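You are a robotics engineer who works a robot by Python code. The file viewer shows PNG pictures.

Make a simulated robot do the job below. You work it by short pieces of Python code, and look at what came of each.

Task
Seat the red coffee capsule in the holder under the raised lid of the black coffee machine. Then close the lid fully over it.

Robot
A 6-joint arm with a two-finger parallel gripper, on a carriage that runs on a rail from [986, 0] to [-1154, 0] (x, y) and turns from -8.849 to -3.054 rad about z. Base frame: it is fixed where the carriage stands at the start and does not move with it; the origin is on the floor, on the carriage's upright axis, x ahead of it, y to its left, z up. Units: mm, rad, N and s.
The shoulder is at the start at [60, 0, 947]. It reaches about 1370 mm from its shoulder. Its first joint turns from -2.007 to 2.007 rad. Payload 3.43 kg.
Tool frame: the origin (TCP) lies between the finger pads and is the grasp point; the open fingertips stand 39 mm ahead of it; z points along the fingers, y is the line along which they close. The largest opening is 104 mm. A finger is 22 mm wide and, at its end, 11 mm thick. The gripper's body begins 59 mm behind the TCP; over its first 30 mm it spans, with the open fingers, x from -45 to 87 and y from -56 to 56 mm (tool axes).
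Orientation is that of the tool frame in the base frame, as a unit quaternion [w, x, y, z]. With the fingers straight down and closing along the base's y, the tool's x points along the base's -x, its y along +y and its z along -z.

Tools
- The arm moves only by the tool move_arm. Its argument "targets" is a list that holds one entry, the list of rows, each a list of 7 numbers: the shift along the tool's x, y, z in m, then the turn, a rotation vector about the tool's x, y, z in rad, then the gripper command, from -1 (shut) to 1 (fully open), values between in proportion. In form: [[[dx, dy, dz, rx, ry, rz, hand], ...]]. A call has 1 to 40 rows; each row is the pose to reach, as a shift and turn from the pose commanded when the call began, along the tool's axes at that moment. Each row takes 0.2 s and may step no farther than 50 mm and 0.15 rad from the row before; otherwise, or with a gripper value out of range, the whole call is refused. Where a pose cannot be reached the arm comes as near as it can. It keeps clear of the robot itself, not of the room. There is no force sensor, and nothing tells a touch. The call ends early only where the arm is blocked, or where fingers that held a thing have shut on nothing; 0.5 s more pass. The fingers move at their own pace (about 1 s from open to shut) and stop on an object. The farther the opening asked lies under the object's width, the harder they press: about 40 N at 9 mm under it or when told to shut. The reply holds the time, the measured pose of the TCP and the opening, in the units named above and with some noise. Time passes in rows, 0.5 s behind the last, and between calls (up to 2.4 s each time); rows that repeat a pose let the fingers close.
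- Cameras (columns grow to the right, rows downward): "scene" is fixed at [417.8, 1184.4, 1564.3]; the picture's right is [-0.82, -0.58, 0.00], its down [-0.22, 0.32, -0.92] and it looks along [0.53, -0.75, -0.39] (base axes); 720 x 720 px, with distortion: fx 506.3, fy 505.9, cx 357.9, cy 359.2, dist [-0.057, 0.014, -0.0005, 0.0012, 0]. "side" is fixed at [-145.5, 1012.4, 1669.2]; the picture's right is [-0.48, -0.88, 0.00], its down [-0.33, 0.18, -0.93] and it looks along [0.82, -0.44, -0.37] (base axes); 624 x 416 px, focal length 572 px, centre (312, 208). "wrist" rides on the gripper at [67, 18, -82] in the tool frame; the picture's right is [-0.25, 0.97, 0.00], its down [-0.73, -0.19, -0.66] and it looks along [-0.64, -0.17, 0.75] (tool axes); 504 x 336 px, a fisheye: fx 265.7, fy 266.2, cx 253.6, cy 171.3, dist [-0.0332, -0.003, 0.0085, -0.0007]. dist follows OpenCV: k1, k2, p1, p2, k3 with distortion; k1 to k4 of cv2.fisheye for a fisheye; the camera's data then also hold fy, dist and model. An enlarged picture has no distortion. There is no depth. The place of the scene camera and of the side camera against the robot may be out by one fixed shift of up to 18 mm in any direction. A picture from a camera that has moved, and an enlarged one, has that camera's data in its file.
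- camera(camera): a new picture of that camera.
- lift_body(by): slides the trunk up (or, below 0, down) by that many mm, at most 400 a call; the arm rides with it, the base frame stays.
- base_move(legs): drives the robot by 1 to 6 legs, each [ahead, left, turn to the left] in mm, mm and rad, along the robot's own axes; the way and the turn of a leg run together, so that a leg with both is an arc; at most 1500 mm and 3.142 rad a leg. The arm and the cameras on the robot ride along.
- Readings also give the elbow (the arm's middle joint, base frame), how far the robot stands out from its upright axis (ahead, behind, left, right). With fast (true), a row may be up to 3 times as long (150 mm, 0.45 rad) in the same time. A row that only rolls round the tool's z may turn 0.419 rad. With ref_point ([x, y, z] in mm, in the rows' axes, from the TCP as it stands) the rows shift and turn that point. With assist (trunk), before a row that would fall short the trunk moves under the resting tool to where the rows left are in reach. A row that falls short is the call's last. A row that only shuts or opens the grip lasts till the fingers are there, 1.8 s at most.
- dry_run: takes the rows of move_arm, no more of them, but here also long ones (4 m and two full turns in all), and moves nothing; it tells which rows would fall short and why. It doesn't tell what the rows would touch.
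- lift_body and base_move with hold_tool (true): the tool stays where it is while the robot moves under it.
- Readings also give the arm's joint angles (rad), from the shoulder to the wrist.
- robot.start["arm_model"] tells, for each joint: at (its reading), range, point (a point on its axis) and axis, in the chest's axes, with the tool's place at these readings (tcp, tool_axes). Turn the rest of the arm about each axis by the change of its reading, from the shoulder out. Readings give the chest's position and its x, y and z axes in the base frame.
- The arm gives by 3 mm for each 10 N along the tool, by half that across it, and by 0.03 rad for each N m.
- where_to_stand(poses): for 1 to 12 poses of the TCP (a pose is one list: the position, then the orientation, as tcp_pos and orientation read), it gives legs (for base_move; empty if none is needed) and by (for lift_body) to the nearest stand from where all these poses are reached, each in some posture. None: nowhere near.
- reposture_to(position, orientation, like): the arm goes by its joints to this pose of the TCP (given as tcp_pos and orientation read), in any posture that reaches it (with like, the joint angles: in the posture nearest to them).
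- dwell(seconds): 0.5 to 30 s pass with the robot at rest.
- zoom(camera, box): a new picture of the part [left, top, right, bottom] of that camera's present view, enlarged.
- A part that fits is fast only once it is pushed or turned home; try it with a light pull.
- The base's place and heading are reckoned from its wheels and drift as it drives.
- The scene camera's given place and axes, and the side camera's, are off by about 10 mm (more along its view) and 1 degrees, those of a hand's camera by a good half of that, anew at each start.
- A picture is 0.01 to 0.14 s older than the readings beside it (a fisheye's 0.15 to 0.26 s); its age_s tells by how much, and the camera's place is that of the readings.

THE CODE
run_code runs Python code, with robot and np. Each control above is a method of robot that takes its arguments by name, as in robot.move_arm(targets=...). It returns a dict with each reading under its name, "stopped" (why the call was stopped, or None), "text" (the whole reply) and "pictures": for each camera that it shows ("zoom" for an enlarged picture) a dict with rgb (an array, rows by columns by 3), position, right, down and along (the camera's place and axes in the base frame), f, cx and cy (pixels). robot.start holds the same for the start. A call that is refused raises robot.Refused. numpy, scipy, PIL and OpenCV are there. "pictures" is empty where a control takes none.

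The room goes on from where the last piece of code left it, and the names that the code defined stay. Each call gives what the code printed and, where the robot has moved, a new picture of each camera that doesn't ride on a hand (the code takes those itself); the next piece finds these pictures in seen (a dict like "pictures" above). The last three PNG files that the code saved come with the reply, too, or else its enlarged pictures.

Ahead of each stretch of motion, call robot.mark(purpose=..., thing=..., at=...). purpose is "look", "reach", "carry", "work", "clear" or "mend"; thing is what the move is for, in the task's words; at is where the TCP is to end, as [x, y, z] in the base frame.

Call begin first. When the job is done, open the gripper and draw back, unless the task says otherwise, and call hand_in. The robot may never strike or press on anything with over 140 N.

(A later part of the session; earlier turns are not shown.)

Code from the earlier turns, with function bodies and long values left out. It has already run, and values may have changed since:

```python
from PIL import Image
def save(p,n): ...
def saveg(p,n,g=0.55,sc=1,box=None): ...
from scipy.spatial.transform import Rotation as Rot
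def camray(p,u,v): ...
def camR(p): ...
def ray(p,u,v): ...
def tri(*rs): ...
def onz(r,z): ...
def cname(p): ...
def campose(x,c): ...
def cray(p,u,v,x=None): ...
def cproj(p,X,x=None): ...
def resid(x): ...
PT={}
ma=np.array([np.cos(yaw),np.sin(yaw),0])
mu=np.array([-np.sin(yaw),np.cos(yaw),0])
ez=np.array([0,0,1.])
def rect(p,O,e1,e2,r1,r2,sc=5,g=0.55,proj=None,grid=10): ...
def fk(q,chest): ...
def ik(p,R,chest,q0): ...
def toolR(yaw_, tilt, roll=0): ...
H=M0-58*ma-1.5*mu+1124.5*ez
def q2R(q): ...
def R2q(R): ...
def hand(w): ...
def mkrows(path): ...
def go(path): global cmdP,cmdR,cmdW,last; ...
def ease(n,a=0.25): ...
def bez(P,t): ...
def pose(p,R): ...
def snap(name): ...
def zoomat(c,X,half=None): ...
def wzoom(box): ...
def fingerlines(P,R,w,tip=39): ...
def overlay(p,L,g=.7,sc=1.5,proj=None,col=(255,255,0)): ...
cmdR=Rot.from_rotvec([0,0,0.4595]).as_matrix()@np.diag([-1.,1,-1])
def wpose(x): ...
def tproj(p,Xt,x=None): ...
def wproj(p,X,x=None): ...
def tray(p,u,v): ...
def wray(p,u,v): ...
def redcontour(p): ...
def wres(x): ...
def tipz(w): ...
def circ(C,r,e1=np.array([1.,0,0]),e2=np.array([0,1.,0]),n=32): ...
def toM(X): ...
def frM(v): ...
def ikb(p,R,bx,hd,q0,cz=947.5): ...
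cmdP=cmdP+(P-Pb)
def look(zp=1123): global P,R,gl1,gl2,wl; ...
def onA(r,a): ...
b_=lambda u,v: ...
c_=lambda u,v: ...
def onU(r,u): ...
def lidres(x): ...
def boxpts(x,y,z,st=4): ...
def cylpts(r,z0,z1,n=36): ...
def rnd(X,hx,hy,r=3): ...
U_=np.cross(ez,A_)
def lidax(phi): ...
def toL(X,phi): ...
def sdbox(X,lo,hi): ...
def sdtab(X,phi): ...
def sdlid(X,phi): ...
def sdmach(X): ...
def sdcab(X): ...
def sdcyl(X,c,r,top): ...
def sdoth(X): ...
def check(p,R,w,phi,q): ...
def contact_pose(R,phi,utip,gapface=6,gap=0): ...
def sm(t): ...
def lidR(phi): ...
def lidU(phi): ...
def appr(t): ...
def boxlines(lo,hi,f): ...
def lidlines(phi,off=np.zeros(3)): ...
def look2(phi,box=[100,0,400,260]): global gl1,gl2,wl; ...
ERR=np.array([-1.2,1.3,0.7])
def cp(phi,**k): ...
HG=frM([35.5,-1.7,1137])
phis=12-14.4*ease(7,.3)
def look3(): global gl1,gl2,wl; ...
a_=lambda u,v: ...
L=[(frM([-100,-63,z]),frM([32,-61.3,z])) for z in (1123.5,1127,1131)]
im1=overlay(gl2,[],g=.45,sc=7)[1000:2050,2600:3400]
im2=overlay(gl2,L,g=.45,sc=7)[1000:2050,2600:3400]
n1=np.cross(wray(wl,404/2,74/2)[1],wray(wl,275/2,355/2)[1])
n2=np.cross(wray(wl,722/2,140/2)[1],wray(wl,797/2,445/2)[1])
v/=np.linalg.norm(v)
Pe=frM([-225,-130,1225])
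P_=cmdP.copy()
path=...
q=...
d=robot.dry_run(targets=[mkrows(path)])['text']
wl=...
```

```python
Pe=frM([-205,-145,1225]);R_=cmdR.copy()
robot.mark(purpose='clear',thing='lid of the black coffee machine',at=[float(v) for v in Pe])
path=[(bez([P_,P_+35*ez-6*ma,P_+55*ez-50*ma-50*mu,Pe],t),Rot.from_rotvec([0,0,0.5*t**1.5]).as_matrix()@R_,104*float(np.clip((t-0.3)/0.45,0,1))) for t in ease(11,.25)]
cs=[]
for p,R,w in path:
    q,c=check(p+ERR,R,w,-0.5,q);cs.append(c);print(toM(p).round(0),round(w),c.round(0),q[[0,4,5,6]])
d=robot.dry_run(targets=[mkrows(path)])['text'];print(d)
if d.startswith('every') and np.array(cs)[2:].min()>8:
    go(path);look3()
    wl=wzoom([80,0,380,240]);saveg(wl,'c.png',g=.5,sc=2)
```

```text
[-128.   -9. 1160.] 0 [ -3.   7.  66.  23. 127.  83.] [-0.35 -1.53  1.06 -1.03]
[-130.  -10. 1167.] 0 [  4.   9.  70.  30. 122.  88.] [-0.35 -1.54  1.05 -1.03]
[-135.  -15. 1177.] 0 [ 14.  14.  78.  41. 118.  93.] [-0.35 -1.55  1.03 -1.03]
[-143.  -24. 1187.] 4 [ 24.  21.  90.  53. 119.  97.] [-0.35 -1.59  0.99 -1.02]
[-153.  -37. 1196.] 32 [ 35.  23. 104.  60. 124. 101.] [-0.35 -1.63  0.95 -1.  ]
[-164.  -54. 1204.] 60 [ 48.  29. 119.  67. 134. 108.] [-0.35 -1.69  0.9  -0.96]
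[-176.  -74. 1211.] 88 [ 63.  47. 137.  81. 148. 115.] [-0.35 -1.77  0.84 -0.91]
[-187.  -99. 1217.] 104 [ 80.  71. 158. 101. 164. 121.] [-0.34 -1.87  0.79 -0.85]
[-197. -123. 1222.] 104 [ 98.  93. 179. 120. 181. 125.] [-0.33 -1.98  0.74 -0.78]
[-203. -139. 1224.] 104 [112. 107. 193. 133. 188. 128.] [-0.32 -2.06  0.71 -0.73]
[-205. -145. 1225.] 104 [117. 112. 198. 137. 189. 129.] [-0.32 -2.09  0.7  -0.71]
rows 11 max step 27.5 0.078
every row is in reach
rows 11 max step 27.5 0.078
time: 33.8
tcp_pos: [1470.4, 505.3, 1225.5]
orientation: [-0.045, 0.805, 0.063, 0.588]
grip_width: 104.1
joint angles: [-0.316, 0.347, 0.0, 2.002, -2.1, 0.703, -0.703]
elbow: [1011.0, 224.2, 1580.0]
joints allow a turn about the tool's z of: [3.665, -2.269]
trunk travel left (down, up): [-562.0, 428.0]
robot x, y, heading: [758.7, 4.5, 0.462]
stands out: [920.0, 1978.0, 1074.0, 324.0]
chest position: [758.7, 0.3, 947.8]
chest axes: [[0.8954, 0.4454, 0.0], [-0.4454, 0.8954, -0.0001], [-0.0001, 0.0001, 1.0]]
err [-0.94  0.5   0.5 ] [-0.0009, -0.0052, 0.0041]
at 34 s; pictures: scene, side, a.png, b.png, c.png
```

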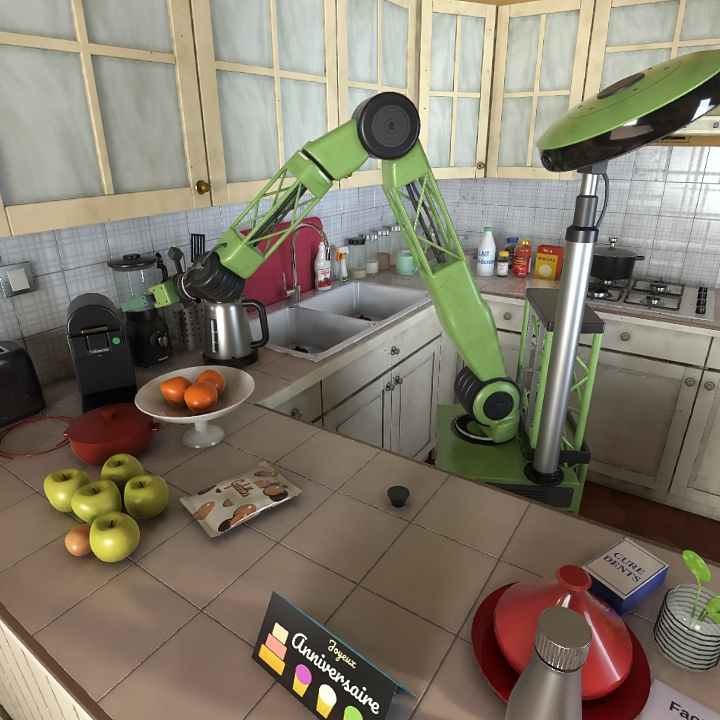

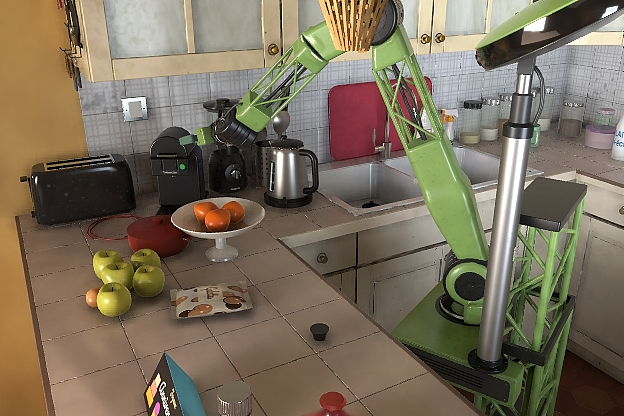

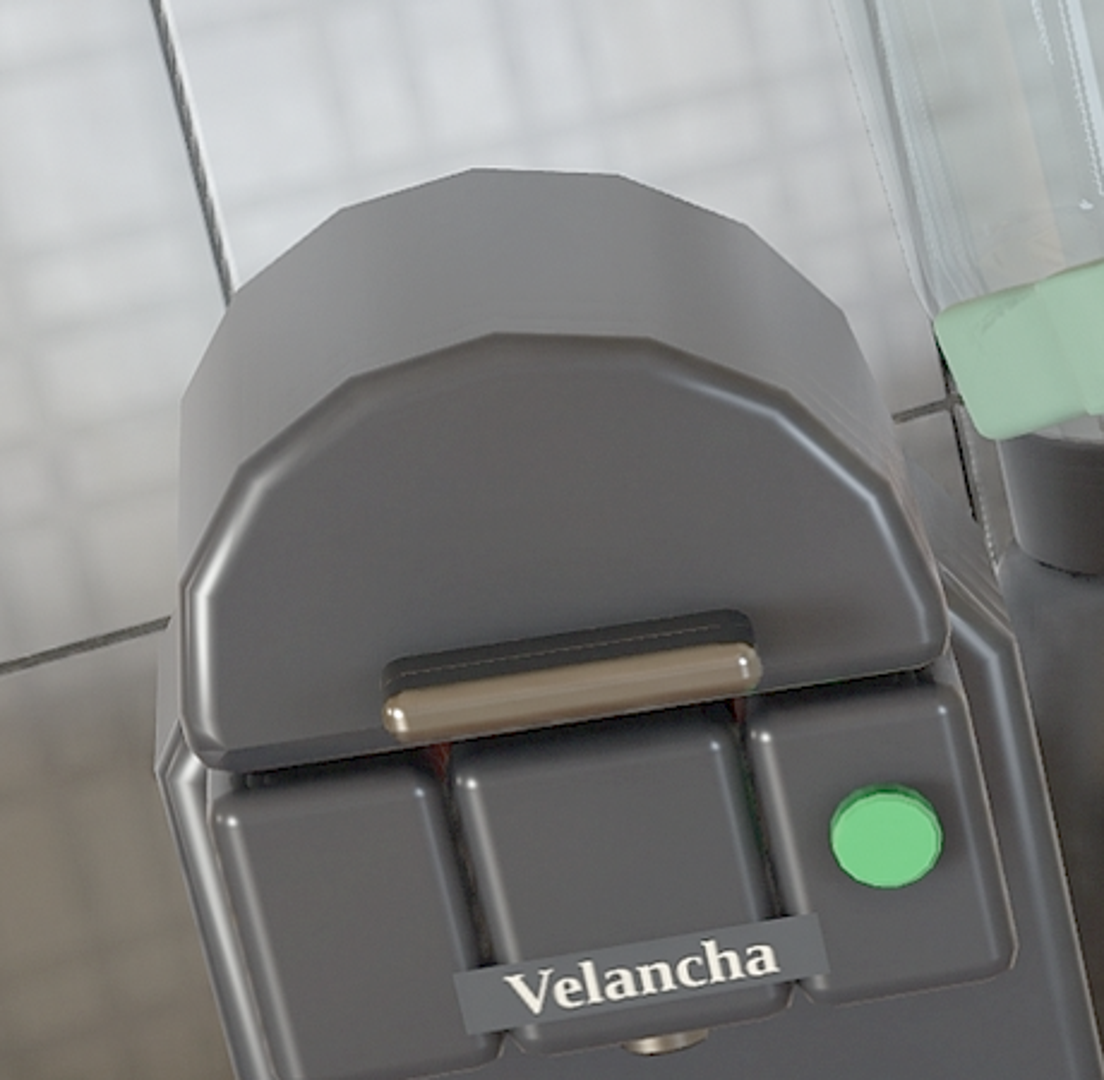

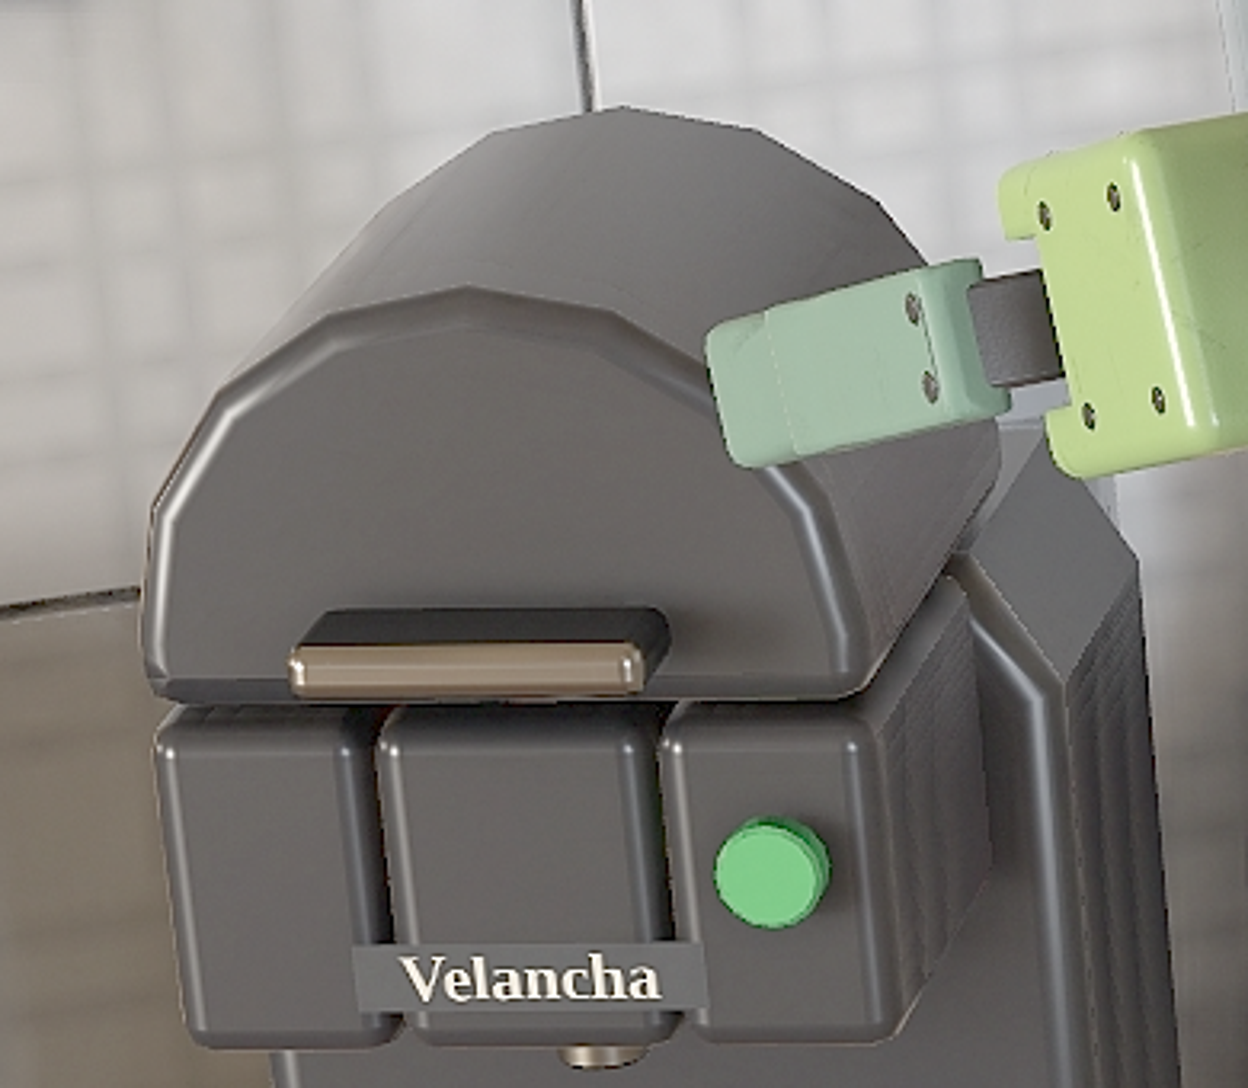

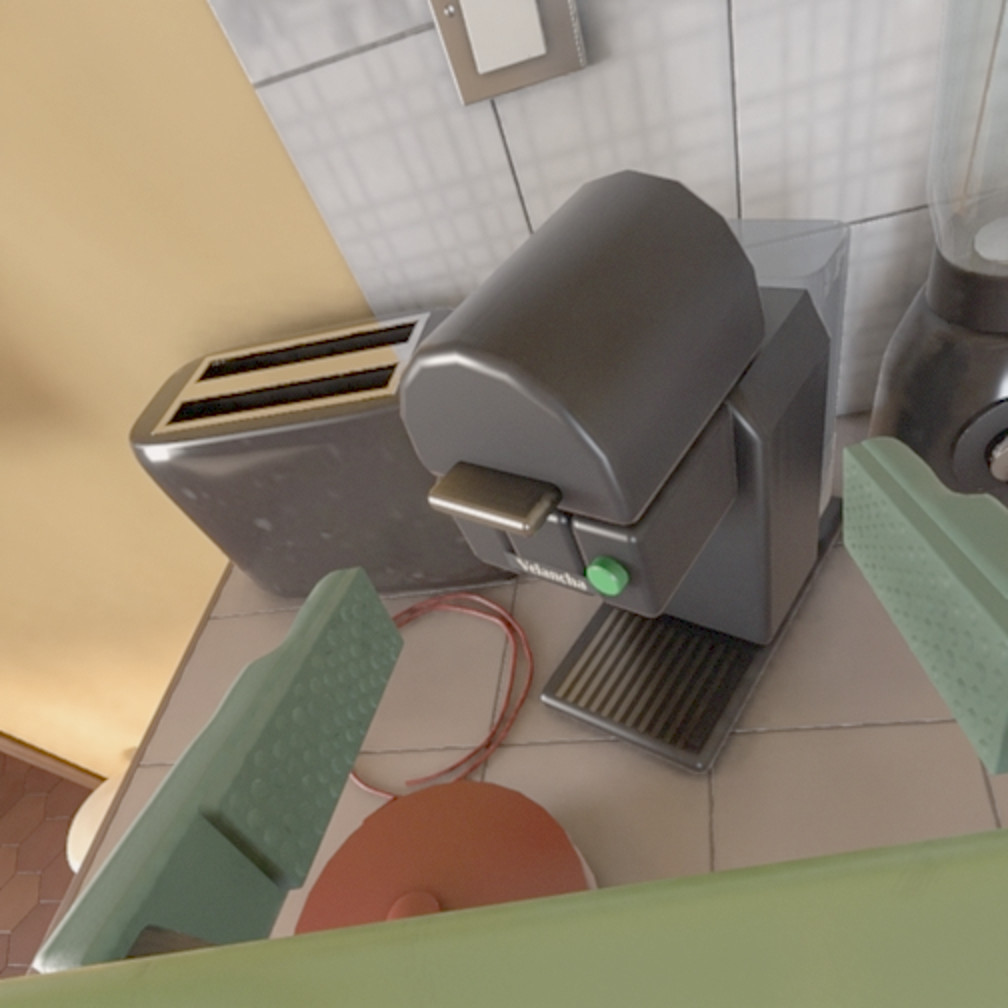

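```python
def onUU(r,u):
    o,d=r;X=o+d*(u-(o-HG)@U_)/(d@U_);return toM(X)
for nm,pts in (('lid edge',((645,511),(762,341))),('body top',((729,396),(809,291)))):
    A,B=[onUU(wray(wl,u/2,v/2),-59.5) for u,v in pts];print(nm,A,B,np.degrees(np.arctan2(A[2]-B[2],B[0]-A[0])))
c_=lambda u,v:cray(gl2,u/3.2+140,v/3.2+40);a_=lambda u,v:cray(gl1,u/2.4+140,v/2.4+150)
print('button',toM(tri(a_(886,841),c_(768,876))[0]),'start',toM(PT['button']))
wl2=wzoom([190,60,350,190]);saveg(wl2,'c.png',g=.5,sc=2)
```

```text
lid edge [ -91.58  -62.86 1131.73] [  17.47  -61.44 1136.81] -2.670216978371586
body top [ -16.38  -61.88 1132.15] [  69.72  -60.76 1130.42] 1.1538091952756264
button [-111.81  -45.39 1100.29] start [-111.2   -45.72 1100.47]
at 34 s; pictures: c.png
```

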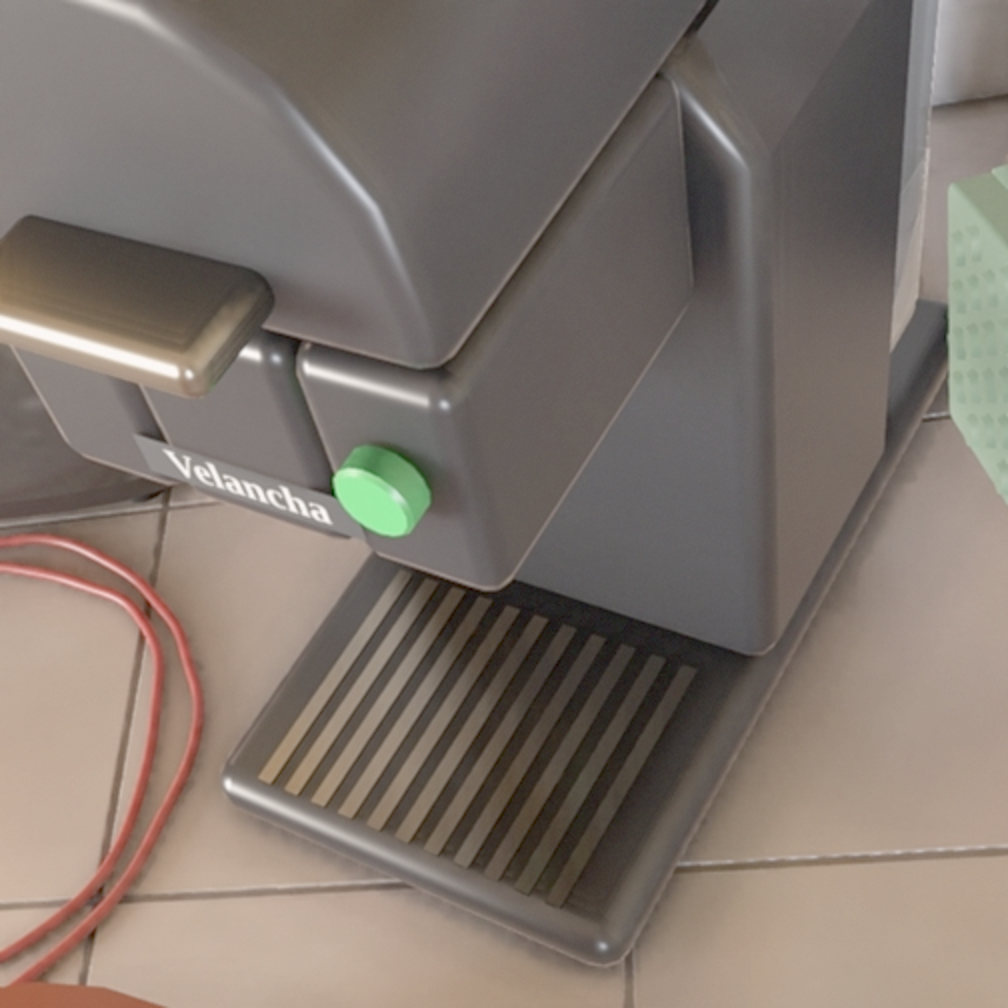

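Request:
hand_in()

```text
Handed in.
```

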